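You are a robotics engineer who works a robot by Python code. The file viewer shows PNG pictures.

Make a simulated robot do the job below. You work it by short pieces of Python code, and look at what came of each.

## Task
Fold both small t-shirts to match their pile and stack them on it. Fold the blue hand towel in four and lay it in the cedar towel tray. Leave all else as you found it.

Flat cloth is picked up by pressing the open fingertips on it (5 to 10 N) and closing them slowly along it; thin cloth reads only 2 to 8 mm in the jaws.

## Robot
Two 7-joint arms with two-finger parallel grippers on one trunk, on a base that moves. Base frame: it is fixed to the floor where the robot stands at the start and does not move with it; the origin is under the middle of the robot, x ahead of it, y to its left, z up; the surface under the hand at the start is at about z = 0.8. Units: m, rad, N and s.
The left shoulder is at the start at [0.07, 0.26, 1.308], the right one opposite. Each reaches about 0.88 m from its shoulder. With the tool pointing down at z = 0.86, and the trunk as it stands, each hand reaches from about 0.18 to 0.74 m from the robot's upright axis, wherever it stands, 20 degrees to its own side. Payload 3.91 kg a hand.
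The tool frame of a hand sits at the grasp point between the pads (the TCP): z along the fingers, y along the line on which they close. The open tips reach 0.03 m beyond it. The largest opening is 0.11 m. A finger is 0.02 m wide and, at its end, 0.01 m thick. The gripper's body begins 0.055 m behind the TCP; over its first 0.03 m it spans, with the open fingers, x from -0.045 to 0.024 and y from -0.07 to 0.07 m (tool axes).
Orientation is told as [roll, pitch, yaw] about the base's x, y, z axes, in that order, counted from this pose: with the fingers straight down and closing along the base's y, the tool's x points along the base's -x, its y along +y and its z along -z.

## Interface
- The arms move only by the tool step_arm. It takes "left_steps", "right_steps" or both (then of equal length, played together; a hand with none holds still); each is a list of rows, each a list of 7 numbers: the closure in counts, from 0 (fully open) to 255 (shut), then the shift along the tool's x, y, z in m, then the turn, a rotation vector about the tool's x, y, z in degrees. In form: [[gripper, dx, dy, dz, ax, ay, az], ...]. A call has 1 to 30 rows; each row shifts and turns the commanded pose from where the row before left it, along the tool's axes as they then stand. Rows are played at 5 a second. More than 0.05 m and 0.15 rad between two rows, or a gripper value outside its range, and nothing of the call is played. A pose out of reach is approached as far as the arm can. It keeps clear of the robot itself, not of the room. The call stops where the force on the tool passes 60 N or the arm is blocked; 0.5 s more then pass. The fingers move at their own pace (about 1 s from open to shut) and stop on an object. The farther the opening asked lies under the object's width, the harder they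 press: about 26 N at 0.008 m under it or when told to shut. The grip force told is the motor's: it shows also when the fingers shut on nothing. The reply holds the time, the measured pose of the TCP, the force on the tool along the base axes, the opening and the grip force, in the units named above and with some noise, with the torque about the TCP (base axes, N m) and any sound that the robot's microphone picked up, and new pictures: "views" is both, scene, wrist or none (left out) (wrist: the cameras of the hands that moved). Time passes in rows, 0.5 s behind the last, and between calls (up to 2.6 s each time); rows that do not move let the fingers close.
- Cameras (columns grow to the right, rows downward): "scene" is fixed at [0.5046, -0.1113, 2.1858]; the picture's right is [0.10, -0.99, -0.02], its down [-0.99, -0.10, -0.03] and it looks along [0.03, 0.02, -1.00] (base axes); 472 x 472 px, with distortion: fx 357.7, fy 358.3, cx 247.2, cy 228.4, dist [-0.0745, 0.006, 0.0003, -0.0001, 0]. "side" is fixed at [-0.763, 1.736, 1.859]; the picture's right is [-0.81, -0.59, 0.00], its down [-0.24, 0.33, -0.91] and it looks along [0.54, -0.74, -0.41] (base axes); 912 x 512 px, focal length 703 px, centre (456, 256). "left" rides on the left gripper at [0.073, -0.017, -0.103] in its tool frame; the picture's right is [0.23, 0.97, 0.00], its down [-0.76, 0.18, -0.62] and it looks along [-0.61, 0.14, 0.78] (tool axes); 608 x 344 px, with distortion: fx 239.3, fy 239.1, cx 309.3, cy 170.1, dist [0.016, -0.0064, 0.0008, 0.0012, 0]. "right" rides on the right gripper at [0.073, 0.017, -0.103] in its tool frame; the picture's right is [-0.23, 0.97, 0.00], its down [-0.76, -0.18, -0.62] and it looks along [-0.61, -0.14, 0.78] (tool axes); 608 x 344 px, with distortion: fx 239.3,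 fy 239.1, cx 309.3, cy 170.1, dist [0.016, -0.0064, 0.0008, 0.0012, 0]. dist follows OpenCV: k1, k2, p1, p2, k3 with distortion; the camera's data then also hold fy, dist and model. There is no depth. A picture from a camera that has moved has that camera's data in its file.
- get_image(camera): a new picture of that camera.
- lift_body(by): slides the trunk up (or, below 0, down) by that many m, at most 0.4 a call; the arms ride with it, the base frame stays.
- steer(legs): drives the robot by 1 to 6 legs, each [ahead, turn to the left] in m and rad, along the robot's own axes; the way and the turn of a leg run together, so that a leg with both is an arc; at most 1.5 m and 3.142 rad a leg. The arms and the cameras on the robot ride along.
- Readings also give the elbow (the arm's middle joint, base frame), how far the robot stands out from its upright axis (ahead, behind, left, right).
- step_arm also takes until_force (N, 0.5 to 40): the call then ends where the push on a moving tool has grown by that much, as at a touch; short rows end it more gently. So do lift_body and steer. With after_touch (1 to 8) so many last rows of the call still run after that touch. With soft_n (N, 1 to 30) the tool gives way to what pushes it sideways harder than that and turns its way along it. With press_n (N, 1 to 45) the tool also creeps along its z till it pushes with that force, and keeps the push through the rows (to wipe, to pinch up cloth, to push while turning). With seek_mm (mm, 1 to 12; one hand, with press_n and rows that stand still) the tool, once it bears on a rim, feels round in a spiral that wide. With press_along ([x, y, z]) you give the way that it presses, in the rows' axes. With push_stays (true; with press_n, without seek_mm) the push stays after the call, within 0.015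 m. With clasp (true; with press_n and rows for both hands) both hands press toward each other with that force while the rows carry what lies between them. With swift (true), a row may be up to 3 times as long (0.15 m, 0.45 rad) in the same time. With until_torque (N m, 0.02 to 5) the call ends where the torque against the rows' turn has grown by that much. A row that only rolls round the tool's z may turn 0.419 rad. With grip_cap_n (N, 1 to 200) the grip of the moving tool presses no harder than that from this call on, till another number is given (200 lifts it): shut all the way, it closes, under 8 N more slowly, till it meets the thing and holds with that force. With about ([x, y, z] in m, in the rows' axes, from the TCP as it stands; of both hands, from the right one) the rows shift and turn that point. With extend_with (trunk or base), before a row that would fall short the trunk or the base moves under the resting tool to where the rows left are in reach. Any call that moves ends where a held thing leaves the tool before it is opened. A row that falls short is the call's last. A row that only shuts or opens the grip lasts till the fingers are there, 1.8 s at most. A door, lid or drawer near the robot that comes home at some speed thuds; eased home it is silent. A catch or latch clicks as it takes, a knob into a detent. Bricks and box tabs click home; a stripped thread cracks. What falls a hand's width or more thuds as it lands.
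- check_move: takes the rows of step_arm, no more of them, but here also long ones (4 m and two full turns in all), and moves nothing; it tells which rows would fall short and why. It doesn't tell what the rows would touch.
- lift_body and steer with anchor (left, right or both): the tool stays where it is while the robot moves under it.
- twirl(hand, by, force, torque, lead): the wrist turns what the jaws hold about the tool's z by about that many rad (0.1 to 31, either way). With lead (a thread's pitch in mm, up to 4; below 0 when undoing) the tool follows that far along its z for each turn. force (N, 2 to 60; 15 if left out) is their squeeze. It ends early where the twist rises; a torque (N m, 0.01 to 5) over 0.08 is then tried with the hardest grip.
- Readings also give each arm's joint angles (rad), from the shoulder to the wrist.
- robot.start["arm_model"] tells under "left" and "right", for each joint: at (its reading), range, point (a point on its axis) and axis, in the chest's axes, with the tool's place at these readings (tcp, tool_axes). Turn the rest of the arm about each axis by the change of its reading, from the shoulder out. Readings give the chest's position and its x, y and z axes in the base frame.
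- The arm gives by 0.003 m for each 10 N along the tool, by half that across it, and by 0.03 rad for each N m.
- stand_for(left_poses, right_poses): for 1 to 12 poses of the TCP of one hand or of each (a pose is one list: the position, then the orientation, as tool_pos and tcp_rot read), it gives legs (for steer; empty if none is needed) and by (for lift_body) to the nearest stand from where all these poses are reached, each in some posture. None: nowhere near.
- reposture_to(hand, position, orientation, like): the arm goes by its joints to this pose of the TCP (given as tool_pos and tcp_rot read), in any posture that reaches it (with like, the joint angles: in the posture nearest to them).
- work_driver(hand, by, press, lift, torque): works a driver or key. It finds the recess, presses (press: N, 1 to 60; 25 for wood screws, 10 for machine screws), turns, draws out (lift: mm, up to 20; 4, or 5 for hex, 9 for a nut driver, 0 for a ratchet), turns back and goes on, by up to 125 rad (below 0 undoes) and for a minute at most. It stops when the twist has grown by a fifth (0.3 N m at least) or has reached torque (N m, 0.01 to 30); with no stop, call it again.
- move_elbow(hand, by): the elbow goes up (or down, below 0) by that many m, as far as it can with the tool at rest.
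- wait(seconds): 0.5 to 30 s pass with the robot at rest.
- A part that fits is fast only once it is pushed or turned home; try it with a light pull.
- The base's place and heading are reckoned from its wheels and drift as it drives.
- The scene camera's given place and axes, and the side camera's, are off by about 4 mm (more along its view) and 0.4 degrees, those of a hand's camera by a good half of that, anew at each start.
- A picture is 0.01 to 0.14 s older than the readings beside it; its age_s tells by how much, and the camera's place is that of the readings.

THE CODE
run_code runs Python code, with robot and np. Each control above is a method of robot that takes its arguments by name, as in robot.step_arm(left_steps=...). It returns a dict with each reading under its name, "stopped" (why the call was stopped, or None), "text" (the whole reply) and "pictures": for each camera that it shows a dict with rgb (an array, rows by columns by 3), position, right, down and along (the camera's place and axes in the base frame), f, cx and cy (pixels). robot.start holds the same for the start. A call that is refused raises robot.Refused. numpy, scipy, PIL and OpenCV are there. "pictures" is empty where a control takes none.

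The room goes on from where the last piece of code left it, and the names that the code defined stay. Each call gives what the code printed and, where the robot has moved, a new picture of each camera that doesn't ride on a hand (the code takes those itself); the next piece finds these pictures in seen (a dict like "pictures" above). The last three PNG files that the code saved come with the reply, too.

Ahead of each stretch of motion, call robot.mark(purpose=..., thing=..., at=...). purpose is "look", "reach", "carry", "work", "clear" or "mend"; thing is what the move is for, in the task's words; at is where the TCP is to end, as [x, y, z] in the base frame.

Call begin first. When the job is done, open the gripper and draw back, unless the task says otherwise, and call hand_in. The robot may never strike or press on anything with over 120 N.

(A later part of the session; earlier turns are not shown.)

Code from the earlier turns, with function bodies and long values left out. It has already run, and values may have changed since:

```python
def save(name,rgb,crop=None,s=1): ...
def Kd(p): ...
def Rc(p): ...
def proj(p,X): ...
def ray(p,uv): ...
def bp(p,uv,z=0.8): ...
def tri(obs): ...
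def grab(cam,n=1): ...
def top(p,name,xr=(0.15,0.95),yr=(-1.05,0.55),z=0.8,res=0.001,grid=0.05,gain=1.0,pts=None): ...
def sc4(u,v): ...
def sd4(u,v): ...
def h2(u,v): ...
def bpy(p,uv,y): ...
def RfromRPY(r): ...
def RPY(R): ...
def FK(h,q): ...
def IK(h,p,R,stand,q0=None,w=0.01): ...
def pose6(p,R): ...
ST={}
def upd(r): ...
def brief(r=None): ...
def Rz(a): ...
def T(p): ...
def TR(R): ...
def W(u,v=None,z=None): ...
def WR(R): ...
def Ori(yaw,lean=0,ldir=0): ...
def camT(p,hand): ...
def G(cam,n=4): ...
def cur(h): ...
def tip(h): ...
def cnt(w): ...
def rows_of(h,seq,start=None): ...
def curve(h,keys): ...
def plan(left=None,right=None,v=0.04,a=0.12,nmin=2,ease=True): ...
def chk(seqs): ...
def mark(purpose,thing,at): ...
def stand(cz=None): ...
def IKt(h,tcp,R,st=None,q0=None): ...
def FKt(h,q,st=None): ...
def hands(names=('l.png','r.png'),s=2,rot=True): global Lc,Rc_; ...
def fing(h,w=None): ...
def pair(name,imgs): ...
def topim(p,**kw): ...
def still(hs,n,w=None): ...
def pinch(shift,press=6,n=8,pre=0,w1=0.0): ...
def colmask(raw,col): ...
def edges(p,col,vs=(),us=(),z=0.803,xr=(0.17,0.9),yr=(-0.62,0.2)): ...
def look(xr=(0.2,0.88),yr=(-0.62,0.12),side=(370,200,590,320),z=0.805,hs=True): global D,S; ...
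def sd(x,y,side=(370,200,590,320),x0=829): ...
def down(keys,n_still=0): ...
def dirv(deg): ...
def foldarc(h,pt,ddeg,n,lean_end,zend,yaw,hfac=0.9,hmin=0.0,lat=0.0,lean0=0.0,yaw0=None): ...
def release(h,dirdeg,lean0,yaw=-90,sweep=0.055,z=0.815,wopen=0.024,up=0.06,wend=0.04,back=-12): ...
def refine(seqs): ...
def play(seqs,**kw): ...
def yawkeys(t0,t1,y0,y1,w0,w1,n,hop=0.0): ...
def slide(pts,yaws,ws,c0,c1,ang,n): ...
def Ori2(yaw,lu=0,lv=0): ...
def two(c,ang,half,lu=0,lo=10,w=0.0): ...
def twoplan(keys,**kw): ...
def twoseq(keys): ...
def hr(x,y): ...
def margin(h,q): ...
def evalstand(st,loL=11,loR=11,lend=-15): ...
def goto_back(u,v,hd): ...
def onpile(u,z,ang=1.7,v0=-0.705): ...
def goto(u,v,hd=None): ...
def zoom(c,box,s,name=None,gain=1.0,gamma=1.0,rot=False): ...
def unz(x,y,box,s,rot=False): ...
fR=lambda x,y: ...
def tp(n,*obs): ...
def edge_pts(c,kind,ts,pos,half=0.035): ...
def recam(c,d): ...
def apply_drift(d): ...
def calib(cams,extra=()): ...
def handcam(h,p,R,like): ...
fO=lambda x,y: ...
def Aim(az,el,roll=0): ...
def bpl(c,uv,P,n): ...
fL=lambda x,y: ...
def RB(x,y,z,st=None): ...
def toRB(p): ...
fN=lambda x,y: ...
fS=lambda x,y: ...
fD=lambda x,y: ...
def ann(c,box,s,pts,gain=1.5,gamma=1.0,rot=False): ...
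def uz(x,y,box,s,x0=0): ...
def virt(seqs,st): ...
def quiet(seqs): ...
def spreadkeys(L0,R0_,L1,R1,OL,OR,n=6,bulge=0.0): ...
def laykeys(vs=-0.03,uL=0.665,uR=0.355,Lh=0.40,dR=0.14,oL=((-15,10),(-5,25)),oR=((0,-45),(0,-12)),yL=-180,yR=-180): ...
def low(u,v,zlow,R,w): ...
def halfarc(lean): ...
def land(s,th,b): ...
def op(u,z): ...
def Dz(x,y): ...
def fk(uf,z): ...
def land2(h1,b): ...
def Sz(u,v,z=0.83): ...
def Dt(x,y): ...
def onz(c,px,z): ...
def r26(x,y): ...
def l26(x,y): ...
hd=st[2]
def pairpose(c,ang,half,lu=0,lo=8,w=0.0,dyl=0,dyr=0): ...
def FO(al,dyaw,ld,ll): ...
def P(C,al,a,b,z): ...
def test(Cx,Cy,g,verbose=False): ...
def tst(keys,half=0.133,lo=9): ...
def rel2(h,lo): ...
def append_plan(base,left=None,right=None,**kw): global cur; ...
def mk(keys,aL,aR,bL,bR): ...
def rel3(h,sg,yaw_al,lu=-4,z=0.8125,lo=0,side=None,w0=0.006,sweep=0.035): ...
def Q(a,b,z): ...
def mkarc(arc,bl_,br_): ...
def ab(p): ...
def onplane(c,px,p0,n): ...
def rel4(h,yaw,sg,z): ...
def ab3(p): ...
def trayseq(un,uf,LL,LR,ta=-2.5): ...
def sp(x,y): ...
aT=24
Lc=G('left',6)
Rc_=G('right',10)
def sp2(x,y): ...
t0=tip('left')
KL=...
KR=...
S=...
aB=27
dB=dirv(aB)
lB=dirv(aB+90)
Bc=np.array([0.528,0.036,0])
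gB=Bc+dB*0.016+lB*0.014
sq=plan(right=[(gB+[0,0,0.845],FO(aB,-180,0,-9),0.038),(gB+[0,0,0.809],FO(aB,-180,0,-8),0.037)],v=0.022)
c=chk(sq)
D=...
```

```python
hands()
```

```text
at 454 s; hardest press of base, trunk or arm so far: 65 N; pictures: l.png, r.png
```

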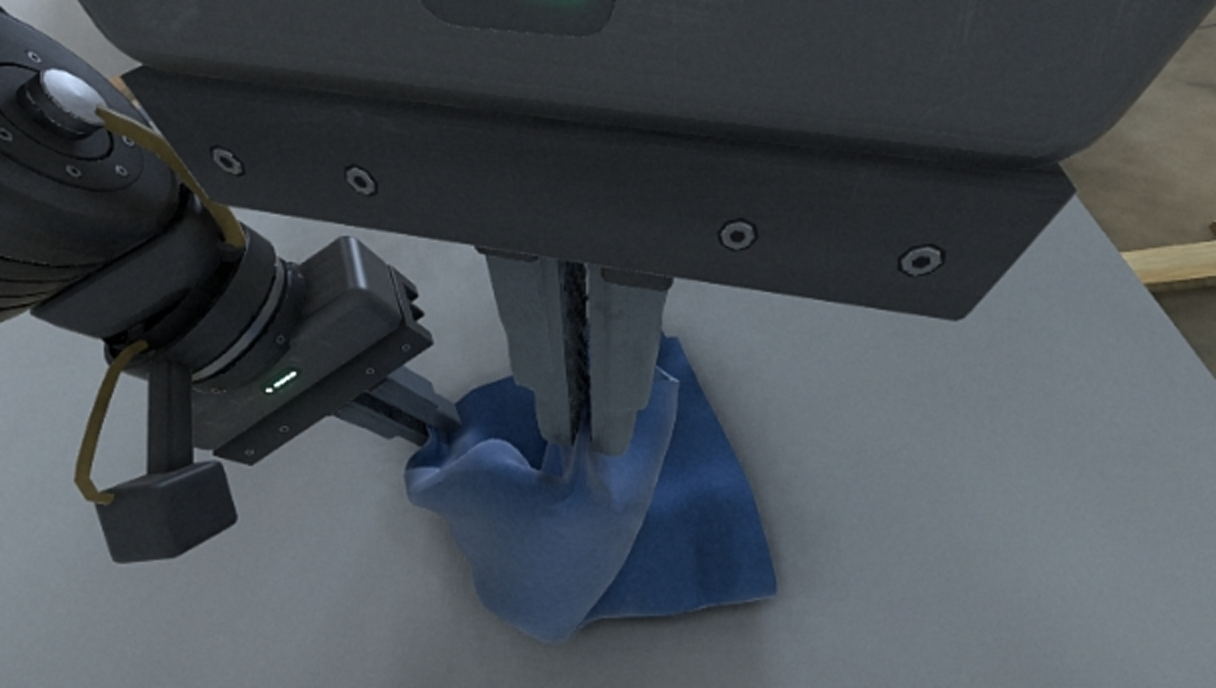

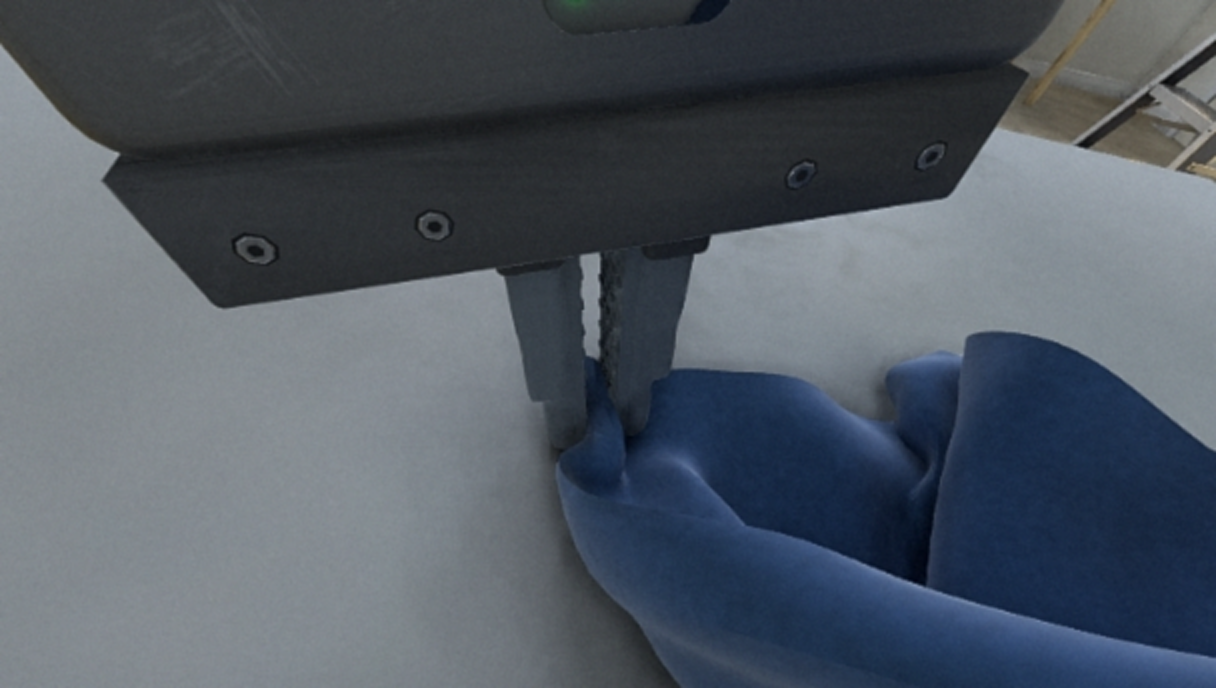

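```python
sc=G('scene'); sd=G('side')
zoom(sc,(60,100,330,330),4,'s.png'); zoom(sd,(250,100,700,400),3,'d.png')
print(stand(),tip('left'),tip('right'))
print(ST.keys())
```

```text
(np.float64(0.10226296887496597), np.float64(0.03881813081755952), np.float64(17.317394939258175), 1.2587) [0.59476468 0.20543425 0.93453894] [0.53005717 0.06791578 0.80688558]
dict_keys(['stopped', 'text', 't', 'left_tool_pos', 'left_tcp_rot', 'left_contact_force', 'left_ft_torque', 'left_grip_width', 'left_finger_force', 'left_joint angles', 'left_elbow', 'right_tool_pos', 'right_tcp_rot', 'right_contact_force', 'right_ft_torque', 'right_grip_width', 'right_finger_force', 'right_joint angles', 'right_elbow', 'trunk travel left (down, up)', 'robot x, y, heading', 'stands out', 'chest position', 'chest axes', 'arm_model', "left joints allow a turn about the tool's z of", "right joints allow a turn about the tool's z of", 'left_mean force', 'right_mean force', 'right hand out of reach, approached as far as the arm can', 'stops so far', 'stopped in row 2 (left hand)', 'the left forearm leant on something, up to 66 N', 'hardest press of base, trunk or arm so far', 'stopped in row 11 (left hand)', 'the left forearm leant on something, up to 10 N', 'left hand out of reach, approached as far as the arm can'])
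at 454 s; hardest press of base, trunk or arm so far: 65 N; pictures: s.png, d.png
```

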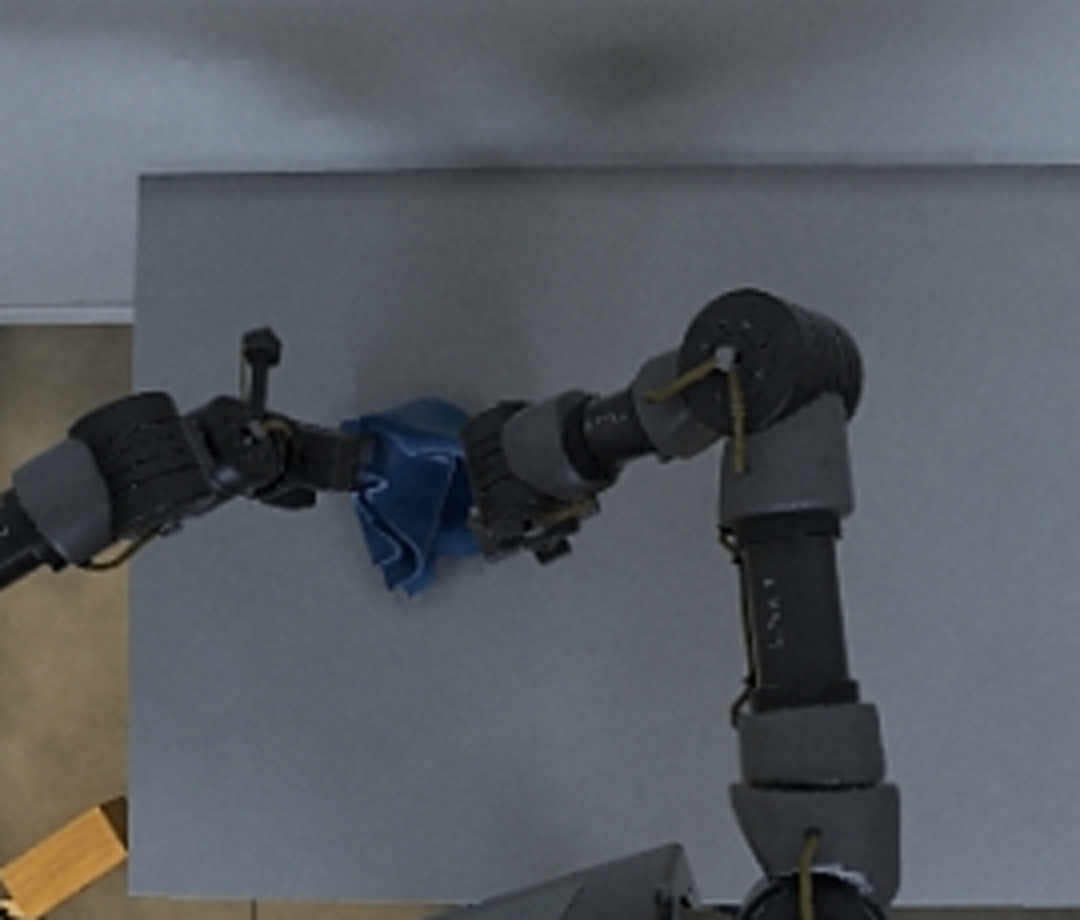

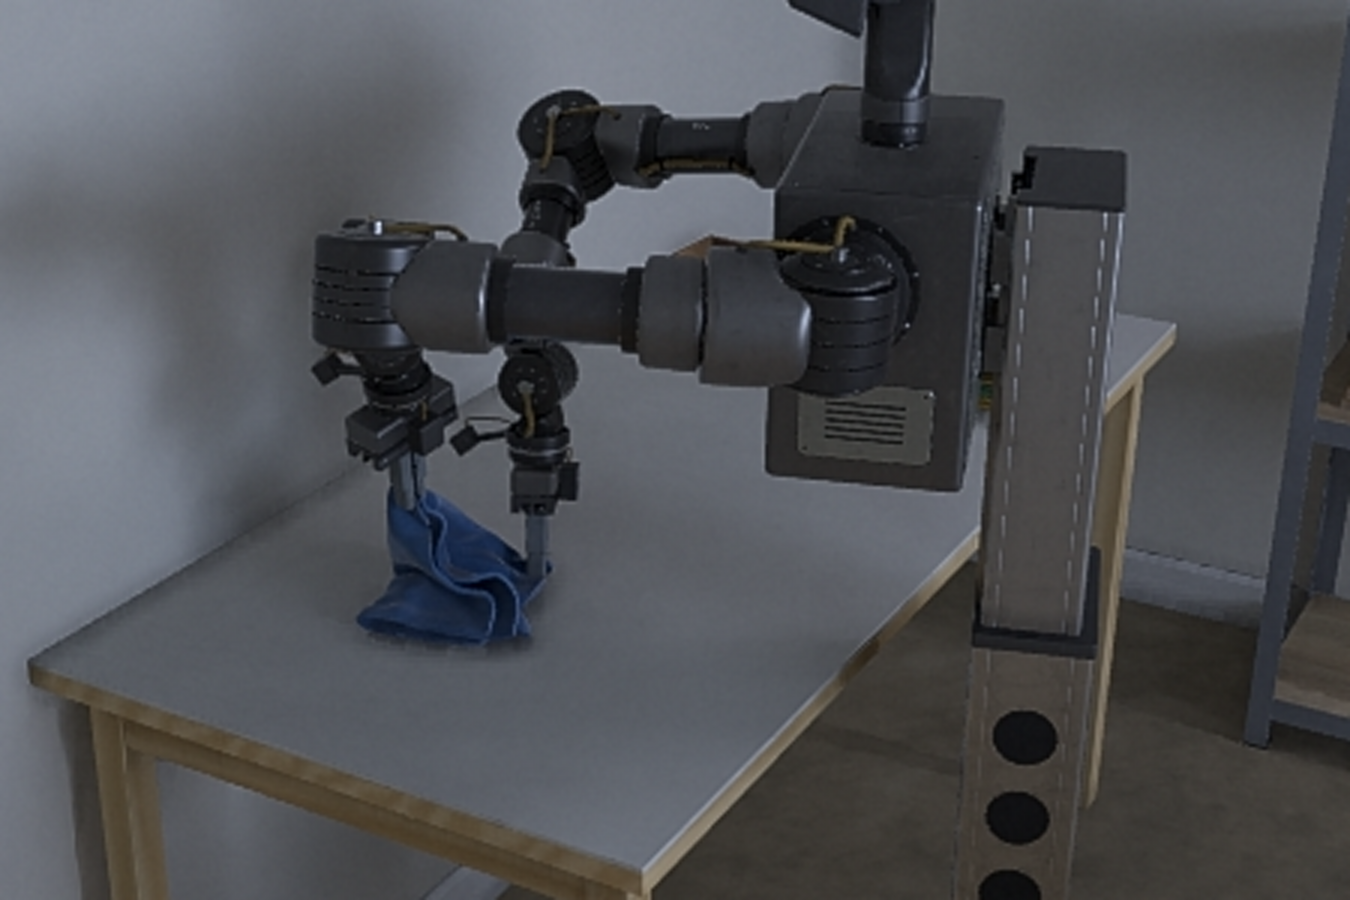

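```python
hd=stand()[2]
def book(c,half,f,lu=0,lo=10):
    c=np.array(c,float); l=dirv(hd+90)
    return (c+l*half,FO(hd,-270+ (1-f)*62,lu,lo),0.0),(c-l*half,FO(hd,-90-(1-f)*80,lu,-lo),0.0)
print(toRB(tip('left')),toRB(tip('right')))
k1=book(RB(0.48,-0.03,0.96),0.085,0.2,lo=13); 
k1=((RB(0.50,0.04,0.99),k1[0][1],0),(RB(0.44,-0.11,0.94),k1[1][1],0))
k2=book(RB(0.47,-0.02,1.04),0.105,0.65,lo=12); k3=book(RB(0.47,-0.01,1.07),0.122,1.0,lo=10)
sq=plan(left=[k1[0],k2[0],k3[0]],right=[k1[1],k2[1],k3[1]],v=0.03,a=0.11)
chk(sq)
for (tl,Rl,_),(tr,Rr,_) in list(zip(sq['left'],sq['right']))[::2]:
    cl=tl+Rl@np.array([0.085,-0.017,-0.133]); cr=tr+Rr@np.array([0.085,0.017,-0.133])
    print(np.linalg.norm(tl-tr).round(3),np.linalg.norm(cl-cr).round(3))
```

```text
[0.51977258 0.01246311 0.93453894] [ 0.41706384 -0.09956057  0.80688558]
17 rows; check: every row is in reach
0.192 0.21
0.174 0.184
0.169 0.167
0.174 0.147
0.189 0.135
0.207 0.13
0.221 0.124
0.236 0.122
0.244 0.123
at 454 s; hardest press of base, trunk or arm so far: 65 N; pictures: scene, side
```

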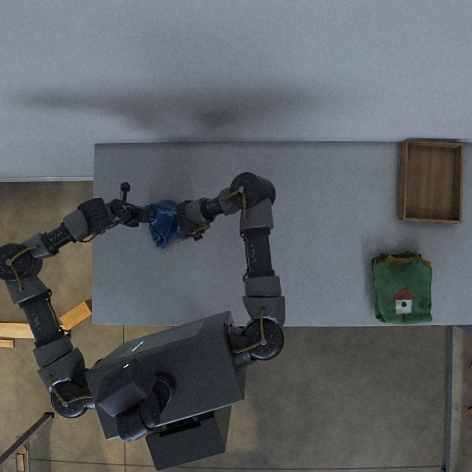

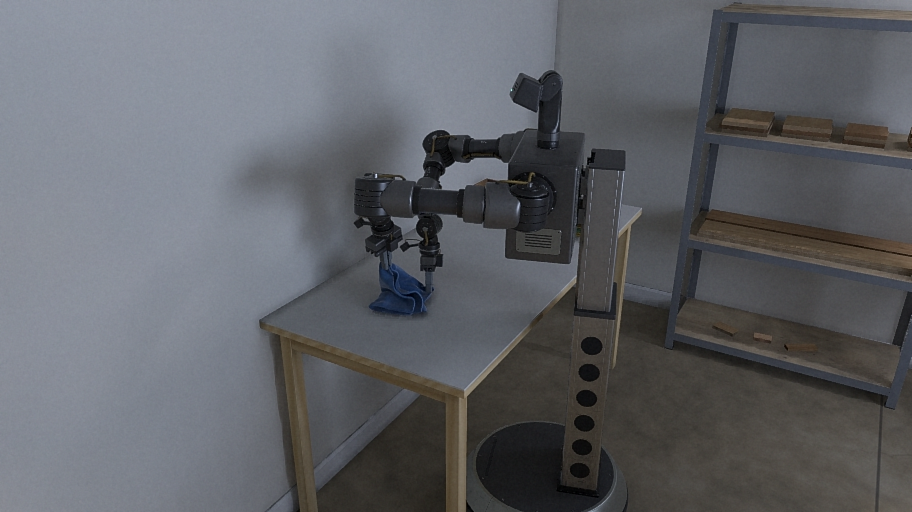

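```python
mark('mend','blue hand towel',k3[0][0])
r=play(sq)
look(xr=(0.2,0.88),yr=(-0.2,0.5),side=(320,170,520,340))
```

```text
t=458.3 stopped=None
 l T=[0.5172 0.2906 1.099 ] rpy=[1.000e-01 1.000e+01 1.118e+02] F=[-0.6  0.  -0.2] w=0.0043 gf=25.7 q=[ 1.97  0.42 -1.79  1.99 -1.19  0.31 -1.52]
 r T=[0.5928 0.0493 1.0952] rpy=[ -0.3   9.9 -68.3] F=[-0.1  2.5 -4.7] w=0.0049 gf=25.8 q=[ 2.08  0.46 -1.98  2.03 -1.03  0.34 -1.54]
 base T=[0.102 0.039] hd=16.0 chest z 1.259
 >left joints allow a turn about the tool's z of: [1.571, -4.538]
 >right joints allow a turn about the tool's z of: [4.538, -1.396]
 >hardest press of base, trunk or arm so far: 65 N
 >stops so far: 2
  tip left [0.5187 0.2856 1.0695] err [ 0.0011 -0.     -0.0005]
  tip right [0.5911 0.0542 1.0656] err [ 0.0009  0.0015 -0.0044]
at 460 s; hardest press of base, trunk or arm so far: 65 N; pictures: scene, side, a.png, l.png, r.png
```

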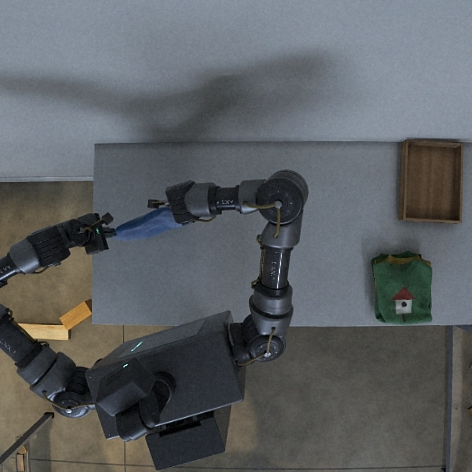

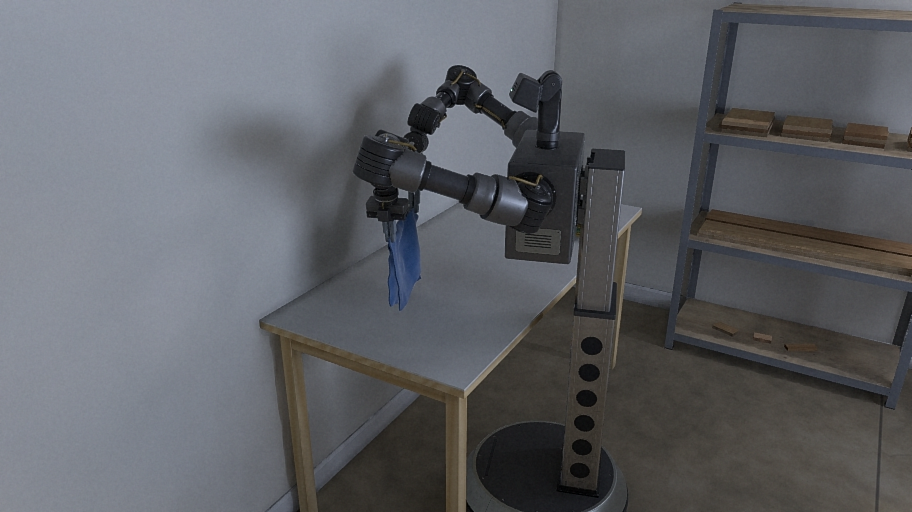

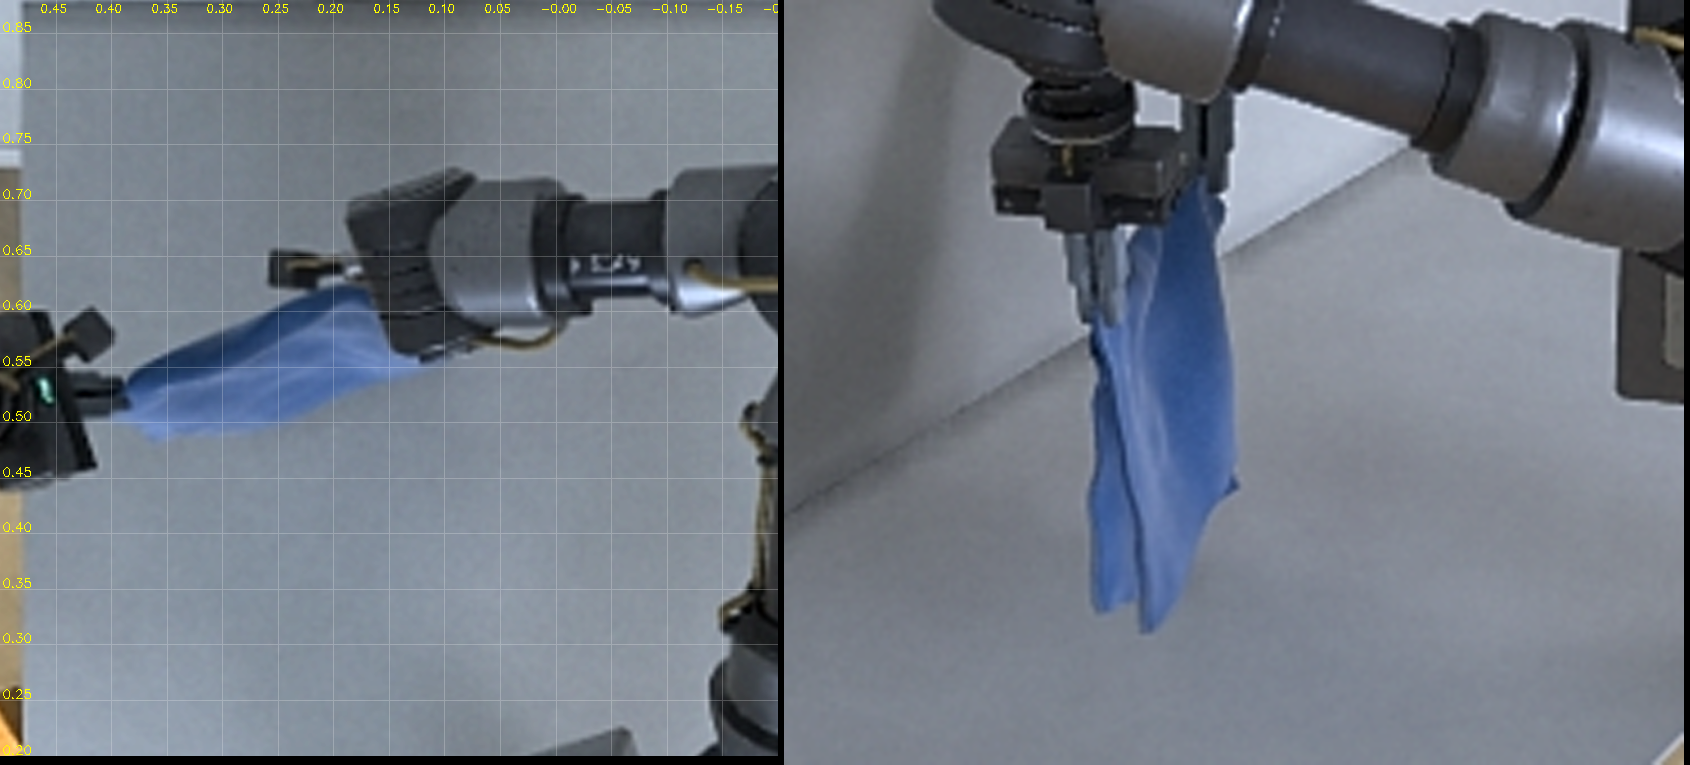

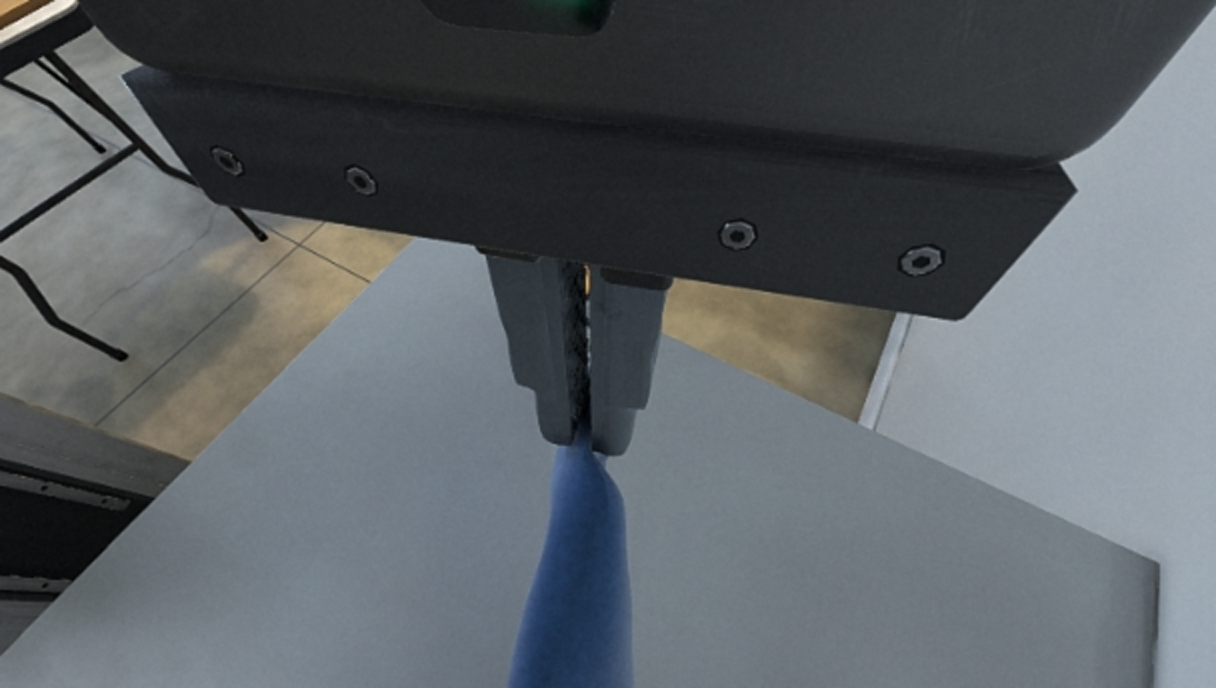

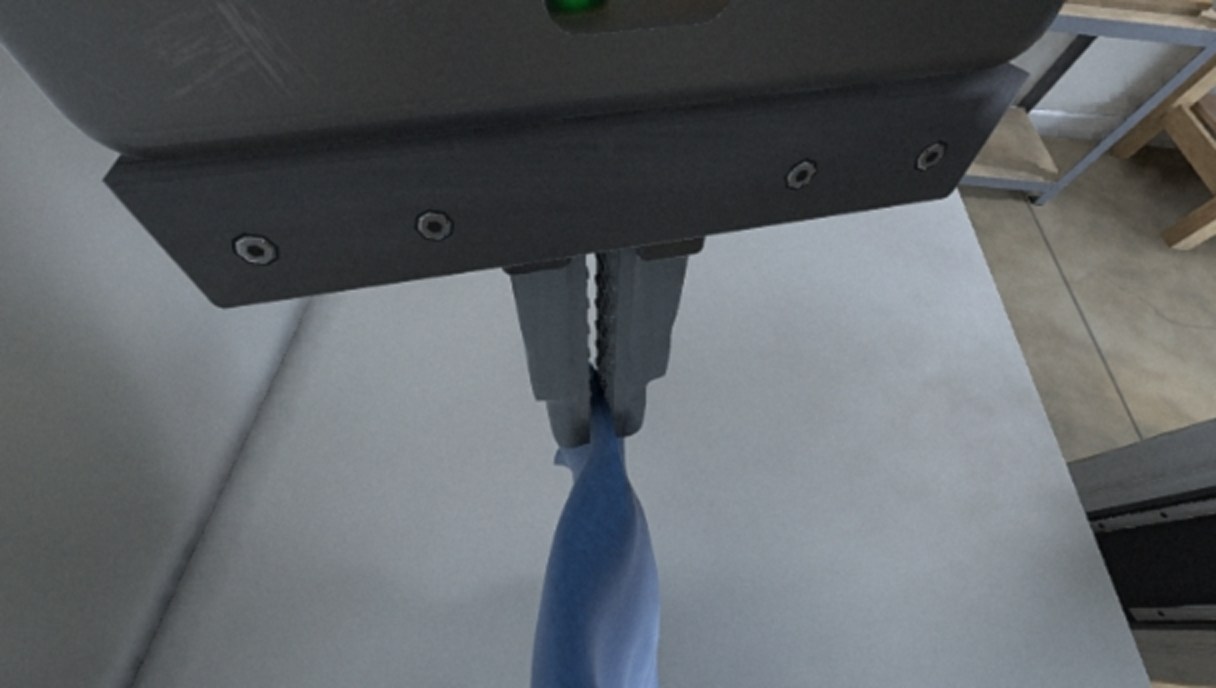

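```python
def sidepx(x,y,side=(320,170,520,340),x0=784): 
    k=min(5,900/(side[2]-side[0])); return np.array([side[0]+(x-x0+0.5)/k-0.5,side[1]+(y+0.5)/k-0.5])
def onplane(c,px,p0,n):
    r_=ray(c,px)[0]; p=c['position']; return p+r_*((p0-p)@n)/(r_@n)
l=dirv(hd+90)
for nm,q in (('far L',(1098,611)),('near L',(1148,633))):
    for yy in (0.12,0.135,0.15):
        print(nm,yy,toRB(onplane(D,sidepx(*q),RB(0.47,yy,1),l)).round(3))
for yy in (-0.14,-0.16): print('near R',toRB(onplane(D,sidepx(1238,488),RB(0.47,yy,1),l)).round(3))
print(tri([(D,sidepx(1148,633)),(S,proj(S,np.array([0.484,0.36,0.805])))]))
print(tri([(D,sidepx(1238,488)),(S,proj(S,np.array([0.552,0.115,0.805])))]))
zoom(D,(370,200,440,320),8,'d.png',gain=1.6); zoom(S,(100,190,200,255),10,'s.png',gain=1.6)
def bk(c,ang,half,lu=0,lo=8,w=0.0):
    c=np.array(c,float); l=dirv(ang+90)
    return (c+l*half,FO(ang,-270,lu,lo),w),(c-l*half,FO(ang,-90,lu,-lo),w)
for rot in (-75,75):
  for sg in (1,-1):
    ang=hd+rot; C=RB(0.455,0,0); dd=dirv(ang)*sg
    ks=[bk(RB(0.47,-0.01,1.07),hd+rot*0.5,0.124)]
    for s,z,lu in((-0.15,1.05,0),(-0.10,1.0,5),(-0.02,0.93,12),(0.05,0.87,20),(0.10,0.83,28),(0.15,0.82,0)):
        ks.append(bk(C+dd*s+[0,0,z],ang,0.124,lu*sg,6))
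    sq={'left':[k[0] for k in ks],'right':[k[1] for k in ks]}
    print(rot,sg,quiet(sq))
```

```text
far L 0.12 [0.479 0.12  0.859]
far L 0.135 [0.474 0.135 0.868]
far L 0.15 [0.469 0.15  0.876]
near L 0.12 [0.445 0.12  0.847]
near L 0.135 [0.44  0.135 0.855]
near L 0.15 [0.435 0.15  0.864]
near R [ 0.456 -0.14   0.829]
near R [ 0.461 -0.16   0.819]
(array([0.47470097, 0.32800907, 0.87317886]), [array([-3.8, -0.6]), array([1.6, 2.6])])
(array([0.545089  , 0.10075266, 0.86337068]), [array([-1.5, -0.2]), array([0.7, 1.2])])
-75 1 left hand would fall short: row 5, 6, 7 (row 5: joint 3, 7 at its end (1 is at the shoulder); short by 0.093 m and 0.14 rad; no clear posture reaches the last pose from here; it does with the base 0.3 m ahead and 0.0 to the left; it does with the tool turned by [-0.07, -0.524, 0.035] rad about the base axes; with extend_with the robot looks for a place from which the rows are in reach)
-75 -1 left hand would fall short: row 2, 3, 6, 7 (row 2: the arm would meet the robot's body; short by 0.055 m and 0.175 rad; another posture of the arm reaches the last pose; with extend_with the robot looks for a place from which the rows are in reach)
right hand would fall short: row 5, 6, 7 (row 5: joint 2, 5 at its end (1 is at the shoulder); short by 0.02 m and 0.035 rad; another posture of the arm reaches the last pose; with extend_with the robot looks for a place from which the rows are in reach)
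75 1 right hand would fall short: row 5, 6, 7 (row 5: joint 3, 7 at its end (1 is at the shoulder); short by 0.095 m and 0.14 rad; no clear posture reaches the last pose from here; it does with the base 0.3 m ahead and 0.0 to the left; it does with the tool turned by [0.401, -0.332, -0.035] rad about the base axes; with extend_with the robot looks for a place from which the rows are in reach)
75 -1 left hand would fall short: row 5, 6, 7 (row 5: joint 2, 5 at its end (1 is at the shoulder); short by 0.025 m and 0.035 rad; another posture of the arm reaches the last pose; with extend_with the robot looks for a place from which the rows are in reach)
right hand would fall short: row 2, 3, 6, 7 (row 2: joint 2 at its end (1 is at the shoulder); short by 0.05 m and 0.14 rad; another posture of the arm reaches the last pose; with extend_with the robot looks for a place from which the rows are in reach)
at 460 s; hardest press of base, trunk or arm so far: 65 N; pictures: scene, side, d.png, s.png
```

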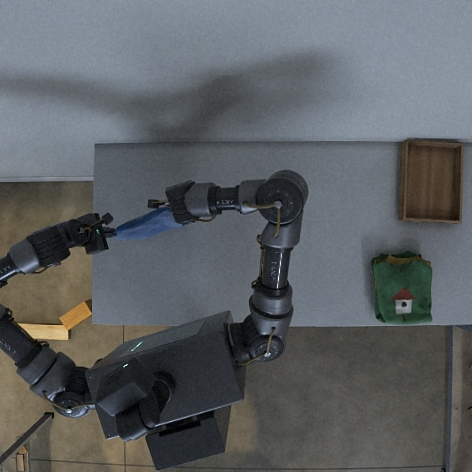

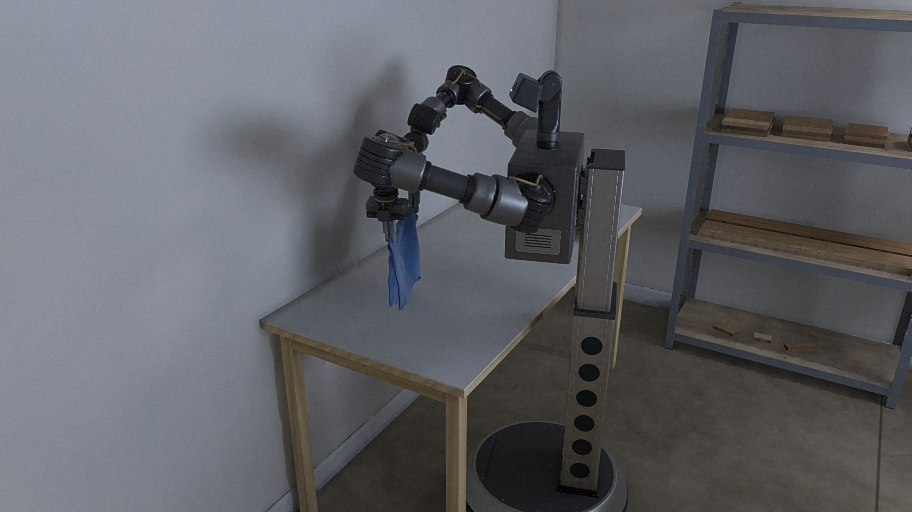

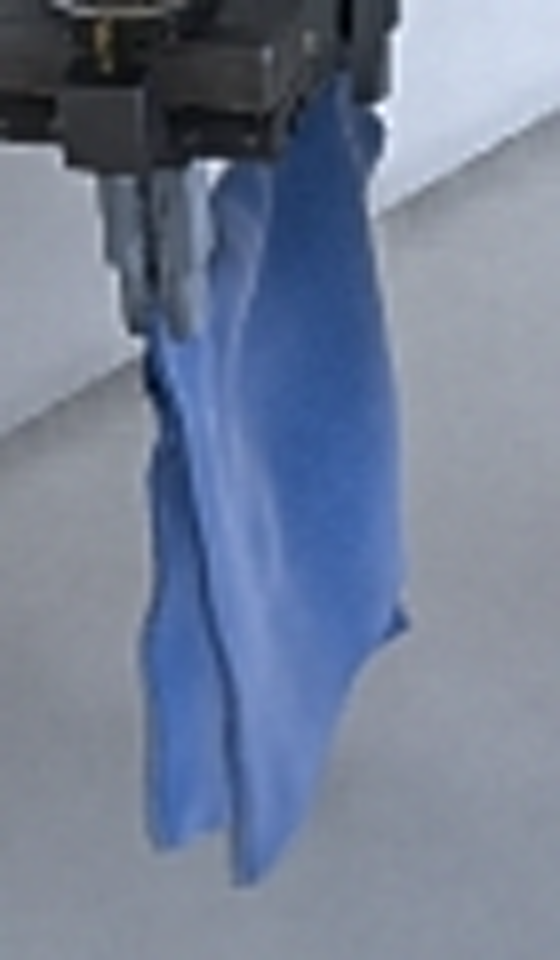

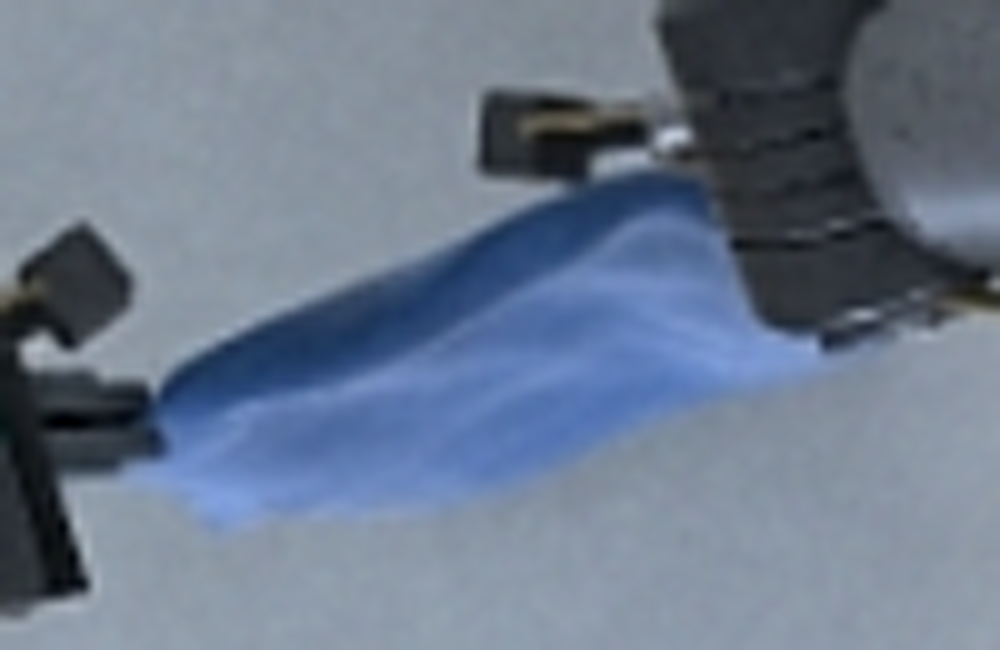

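```python
def layseq(rot,sg,cx,cy,lean=22,lo=5):
    ang=hd+rot; C=RB(cx,cy,0); dd=dirv(ang)*sg
    ks=[bk(0.5*(RB(0.47,-0.01,1.07)+C+dd*-0.15+[0,0,1.06]),hd+rot*0.5,0.124)]
    for s,z,f in((-0.145,1.045,0),(-0.10,1.0,0.2),(-0.02,0.93,0.45),(0.05,0.87,0.7),(0.10,0.83,1),(0.15,0.82,-0.2)):
        ks.append(bk(C+dd*s+[0,0,z],ang,0.124,lean*f*sg,lo))
    return {'left':[k[0] for k in ks],'right':[k[1] for k in ks]}
import re,time
t0=time.time()
for rot in (-70,-60,-50,50,60,70):
  for sg in (1,-1):
    out=[]
    for cx in (0.41,0.45):
      for cy in (-0.08,-0.04,0,0.04,0.08):
        tx=quiet(layseq(rot,sg,cx,cy))
        if tx.startswith('every'): out.append((cx,cy))
    print(rot,sg,out,round(time.time()-t0))
```

```text
-70 1 [] 7
-70 -1 [] 15
-60 1 [] 20
-60 -1 [] 26
-50 1 [] 32
-50 -1 [] 38
50 1 [] 44
50 -1 [] 49
60 1 [] 54
60 -1 [] 60
70 1 [] 67
70 -1 [] 74
at 460 s; hardest press of base, trunk or arm so far: 65 N; pictures: scene, side
```

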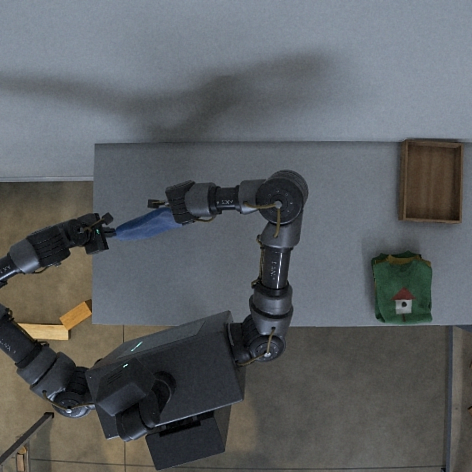

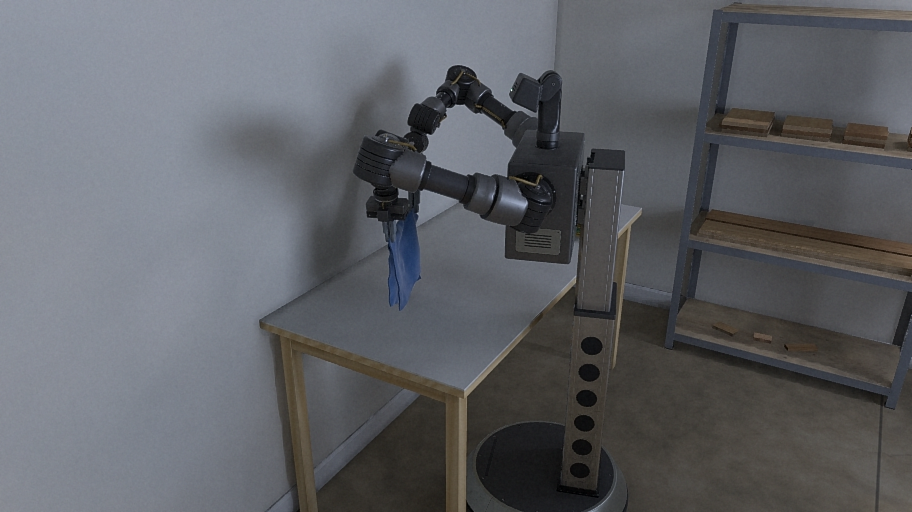

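```python
def layseq2(rot,cx,cy,lo=7,half=0.125):
    ang=hd+rot; C=RB(cx,cy,0); dd=-dirv(ang)
    ks=[]
    for s,z,lu in((-0.115,1.066,-3),(-0.148,1.05,-6),(-0.125,1.018,-8),(-0.085,0.99,-11),(-0.03,0.945,-15),(0.03,0.895,-20),(0.075,0.855,-25),(0.103,0.828,-29)):
        ks.append(bk(C+dd*s+[0,0,z],ang if len(ks) else hd+0.75*rot,half,lu,lo))
    return {'left':[k[0] for k in ks],'right':[k[1] for k in ks]}
for rot in (-15,-20,-25):
    for cx in (0.43,0.45):
        print(rot,cx,quiet(layseq2(rot,cx,-0.01))[:230])
```

```text
-15 0.43 right hand would fall short: row 7, 8 (row 7: joint 2, 4, 5 at its end (1 is at the shoulder); short by 0.007 m and 0.017 rad; another posture of the arm reaches the last pose; with extend_with the robot looks for a place from whi
-15 0.45 right hand would fall short: row 8 (row 8: joint 2, 5 at its end (1 is at the shoulder); short by 0.031 m and 0.052 rad; another posture of the arm reaches the last pose; with extend_with the robot looks for a place from which the
-20 0.43 right hand would fall short: row 7, 8 (row 7: joint 2, 4, 5 at its end (1 is at the shoulder); short by 0.016 m and 0.017 rad; another posture of the arm reaches the last pose; with extend_with the robot looks for a place from whi
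-20 0.45 right hand would fall short: row 8 (row 8: joint 2, 5 at its end (1 is at the shoulder); short by 0.039 m and 0.07 rad; another posture of the arm reaches the last pose; with extend_with the robot looks for a place from which the 
-25 0.43 right hand would fall short: row 7, 8 (row 7: joint 2, 5 at its end (1 is at the shoulder); short by 0.022 m and 0.035 rad; the last pose is in reach with the trunk moved by 0.05 m; with extend_with the robot looks for a place fro
-25 0.45 right hand would fall short: row 7, 8 (row 7: joint 2, 5 at its end (1 is at the shoulder); short by 0.006 m and 0.017 rad; the last pose is in reach with the trunk moved by 0.05 m; with extend_with the robot looks for a place fro
at 460 s; hardest press of base, trunk or arm so far: 65 N; pictures: scene, side
```

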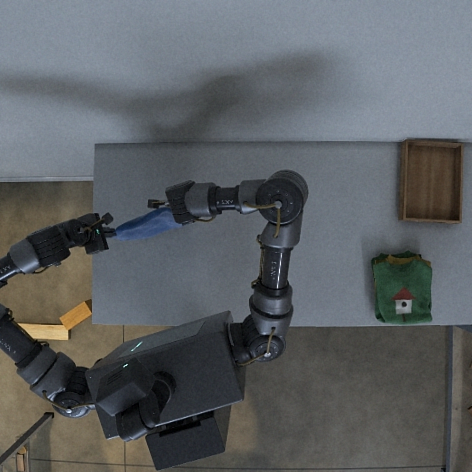

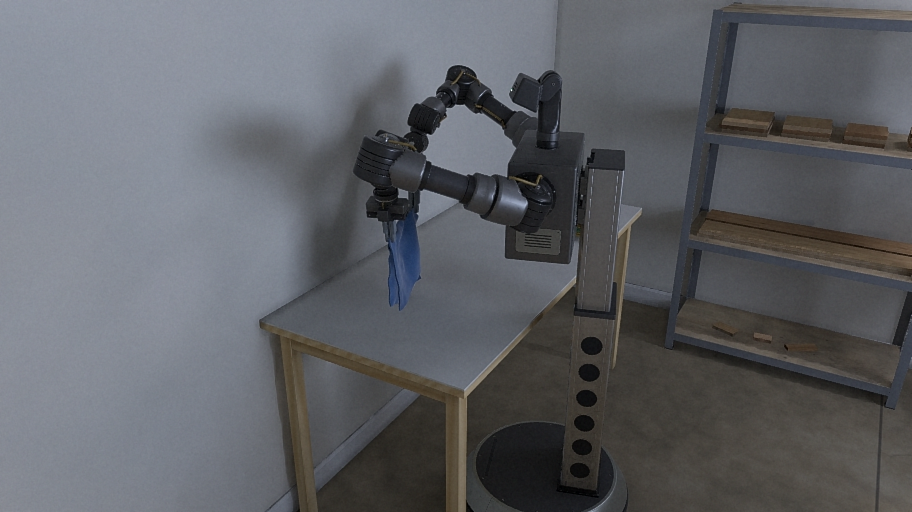

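```python
def relk(t0,al,yaw,lo,z,l0):
    out=[]; e=-dirv(al)
    for s,dz,f,w in((0.002,0.003,1,0.0),(0.003,0.001,0.86,0.016),(0.004,0.0,0.66,0.026),(0.010,0,0.45,0.03),(0.020,0,0.24,0.03),(0.030,0,0.03,0.03),(0.038,0.003,-0.14,0.03),(0.043,0.018,-0.2,0.032),(0.04,0.04,-0.14,0.036)):
        lu=l0*f; R=FO(al,yaw,lu,lo); y=R[:,1]*np.sign(R[:,1]@e)
        p=np.array(t0)+e*s; p[2]=z+dz
        c_=p+y*w/2
        c_[2]=max(c_[2],z+dz+abs(y[2])*(w/2+0.005)-0.003) if lu<0 else c_[2]
        out.append((c_,R,w))
    return out
def layseq2(rot,cx,cy,lo=7,half=0.125,le=-24):
    ang=hd+rot; C=RB(cx,cy,0); dd=-dirv(ang)
    ks=[]
    for s,z,f in((-0.105,1.066,0.15),(-0.148,1.05,0.3),(-0.125,1.018,0.35),(-0.085,0.99,0.42),(-0.03,0.945,0.55),(0.03,0.895,0.7),(0.075,0.855,0.87),(0.103,0.824,1)):
        ks.append(bk(C+dd*s+[0,0,z],ang if len(ks) else hd+0.75*rot,half,le*f,lo))
    sq={'left':[k[0] for k in ks],'right':[k[1] for k in ks]}
    rl={'left':relk(sq['left'][-1][0],ang,-270,lo,0.8135,le),'right':relk(sq['right'][-1][0],ang,-90,-lo,0.8135,le)}
    return sq,rl
for rot in (-15,-22):
    for cx in (0.47,0.49):
      for cy in (-0.01,-0.04):
        a,b=layseq2(rot,cx,cy)
        print(rot,cx,cy,quiet({h:a[h]+b[h] for h in a})[:200])
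```

```text
-15 0.47 -0.01 every row is in reach
-15 0.47 -0.04 every row is in reach
-15 0.49 -0.01 every row is in reach
-15 0.49 -0.04 every row is in reach
-22 0.47 -0.01 every row is in reach
-22 0.47 -0.04 every row is in reach
-22 0.49 -0.01 every row is in reach
-22 0.49 -0.04 every row is in reach
at 460 s; hardest press of base, trunk or arm so far: 65 N; pictures: scene, side
```

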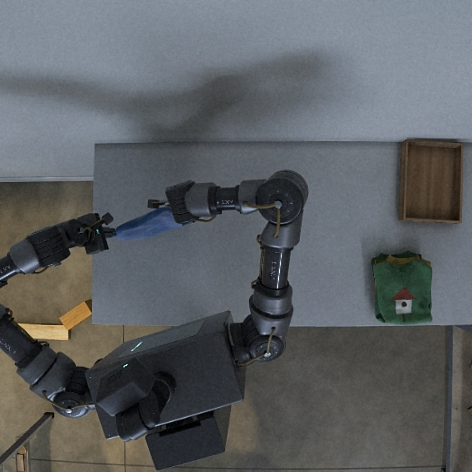

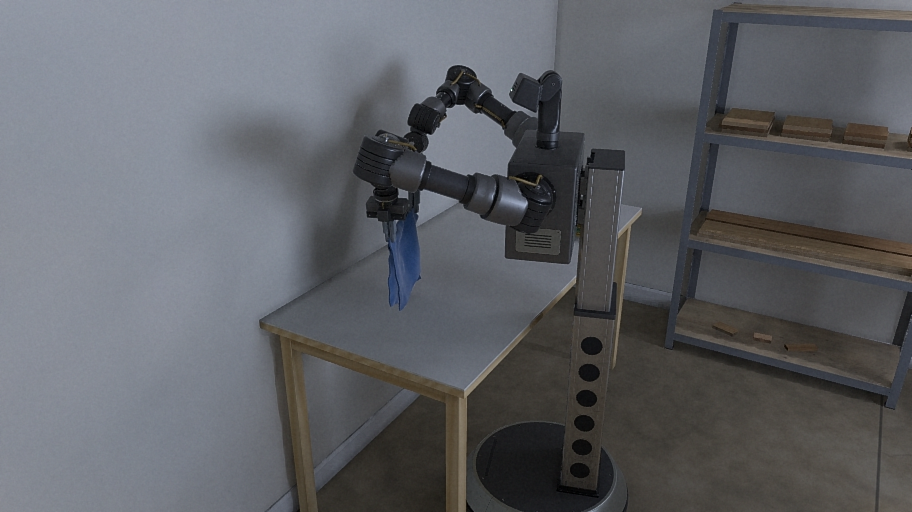

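```python
a,b=layseq2(-22,0.47,-0.03)
sq=plan(left=a['left'],right=a['right'],v=0.026,a=0.1)
r=chk(sq)
if r['text'].startswith('every'):
    mark('work','blue hand towel',a['left'][-1][0])
    r=play(sq)
    look(xr=(0.25,0.85),yr=(-0.15,0.45),side=(320,220,500,350))
```

```text
23 rows; check: every row is in reach
t=464.8 stopped=None
 l T=[0.4543 0.2883 0.8513] rpy=[-24.    6.6  88.3] F=[-0.7 -0.2  0.6] w=0.0041 gf=26.1 q=[ 1.46  0.46 -2.16  2.19 -0.75 -0.78 -2.07]
 r T=[0.4333 0.031  0.852 ] rpy=[ 24.1   6.6 -88.5] F=[ 0.1  2.6 -4.8] w=0.0047 gf=26.1 q=[ 1.51 -0.41 -2.49  2.37 -1.44 -0.77  0.18]
 base T=[0.102 0.039] hd=16.0 chest z 1.259
 >left joints allow a turn about the tool's z of: [0.873, -5.061]
 >right joints allow a turn about the tool's z of: [2.793, -3.142]
 >hardest press of base, trunk or arm so far: 65 N
 >stops so far: 2
  tip left [0.4661 0.2838 0.8241] err [-0.0013  0.0008  0.0001]
  tip right [0.4457 0.0335 0.8248] err [-0.0013 -0.0004  0.0008]
at 465 s; hardest press of base, trunk or arm so far: 65 N; pictures: scene, side, a.png, l.png, r.png
```

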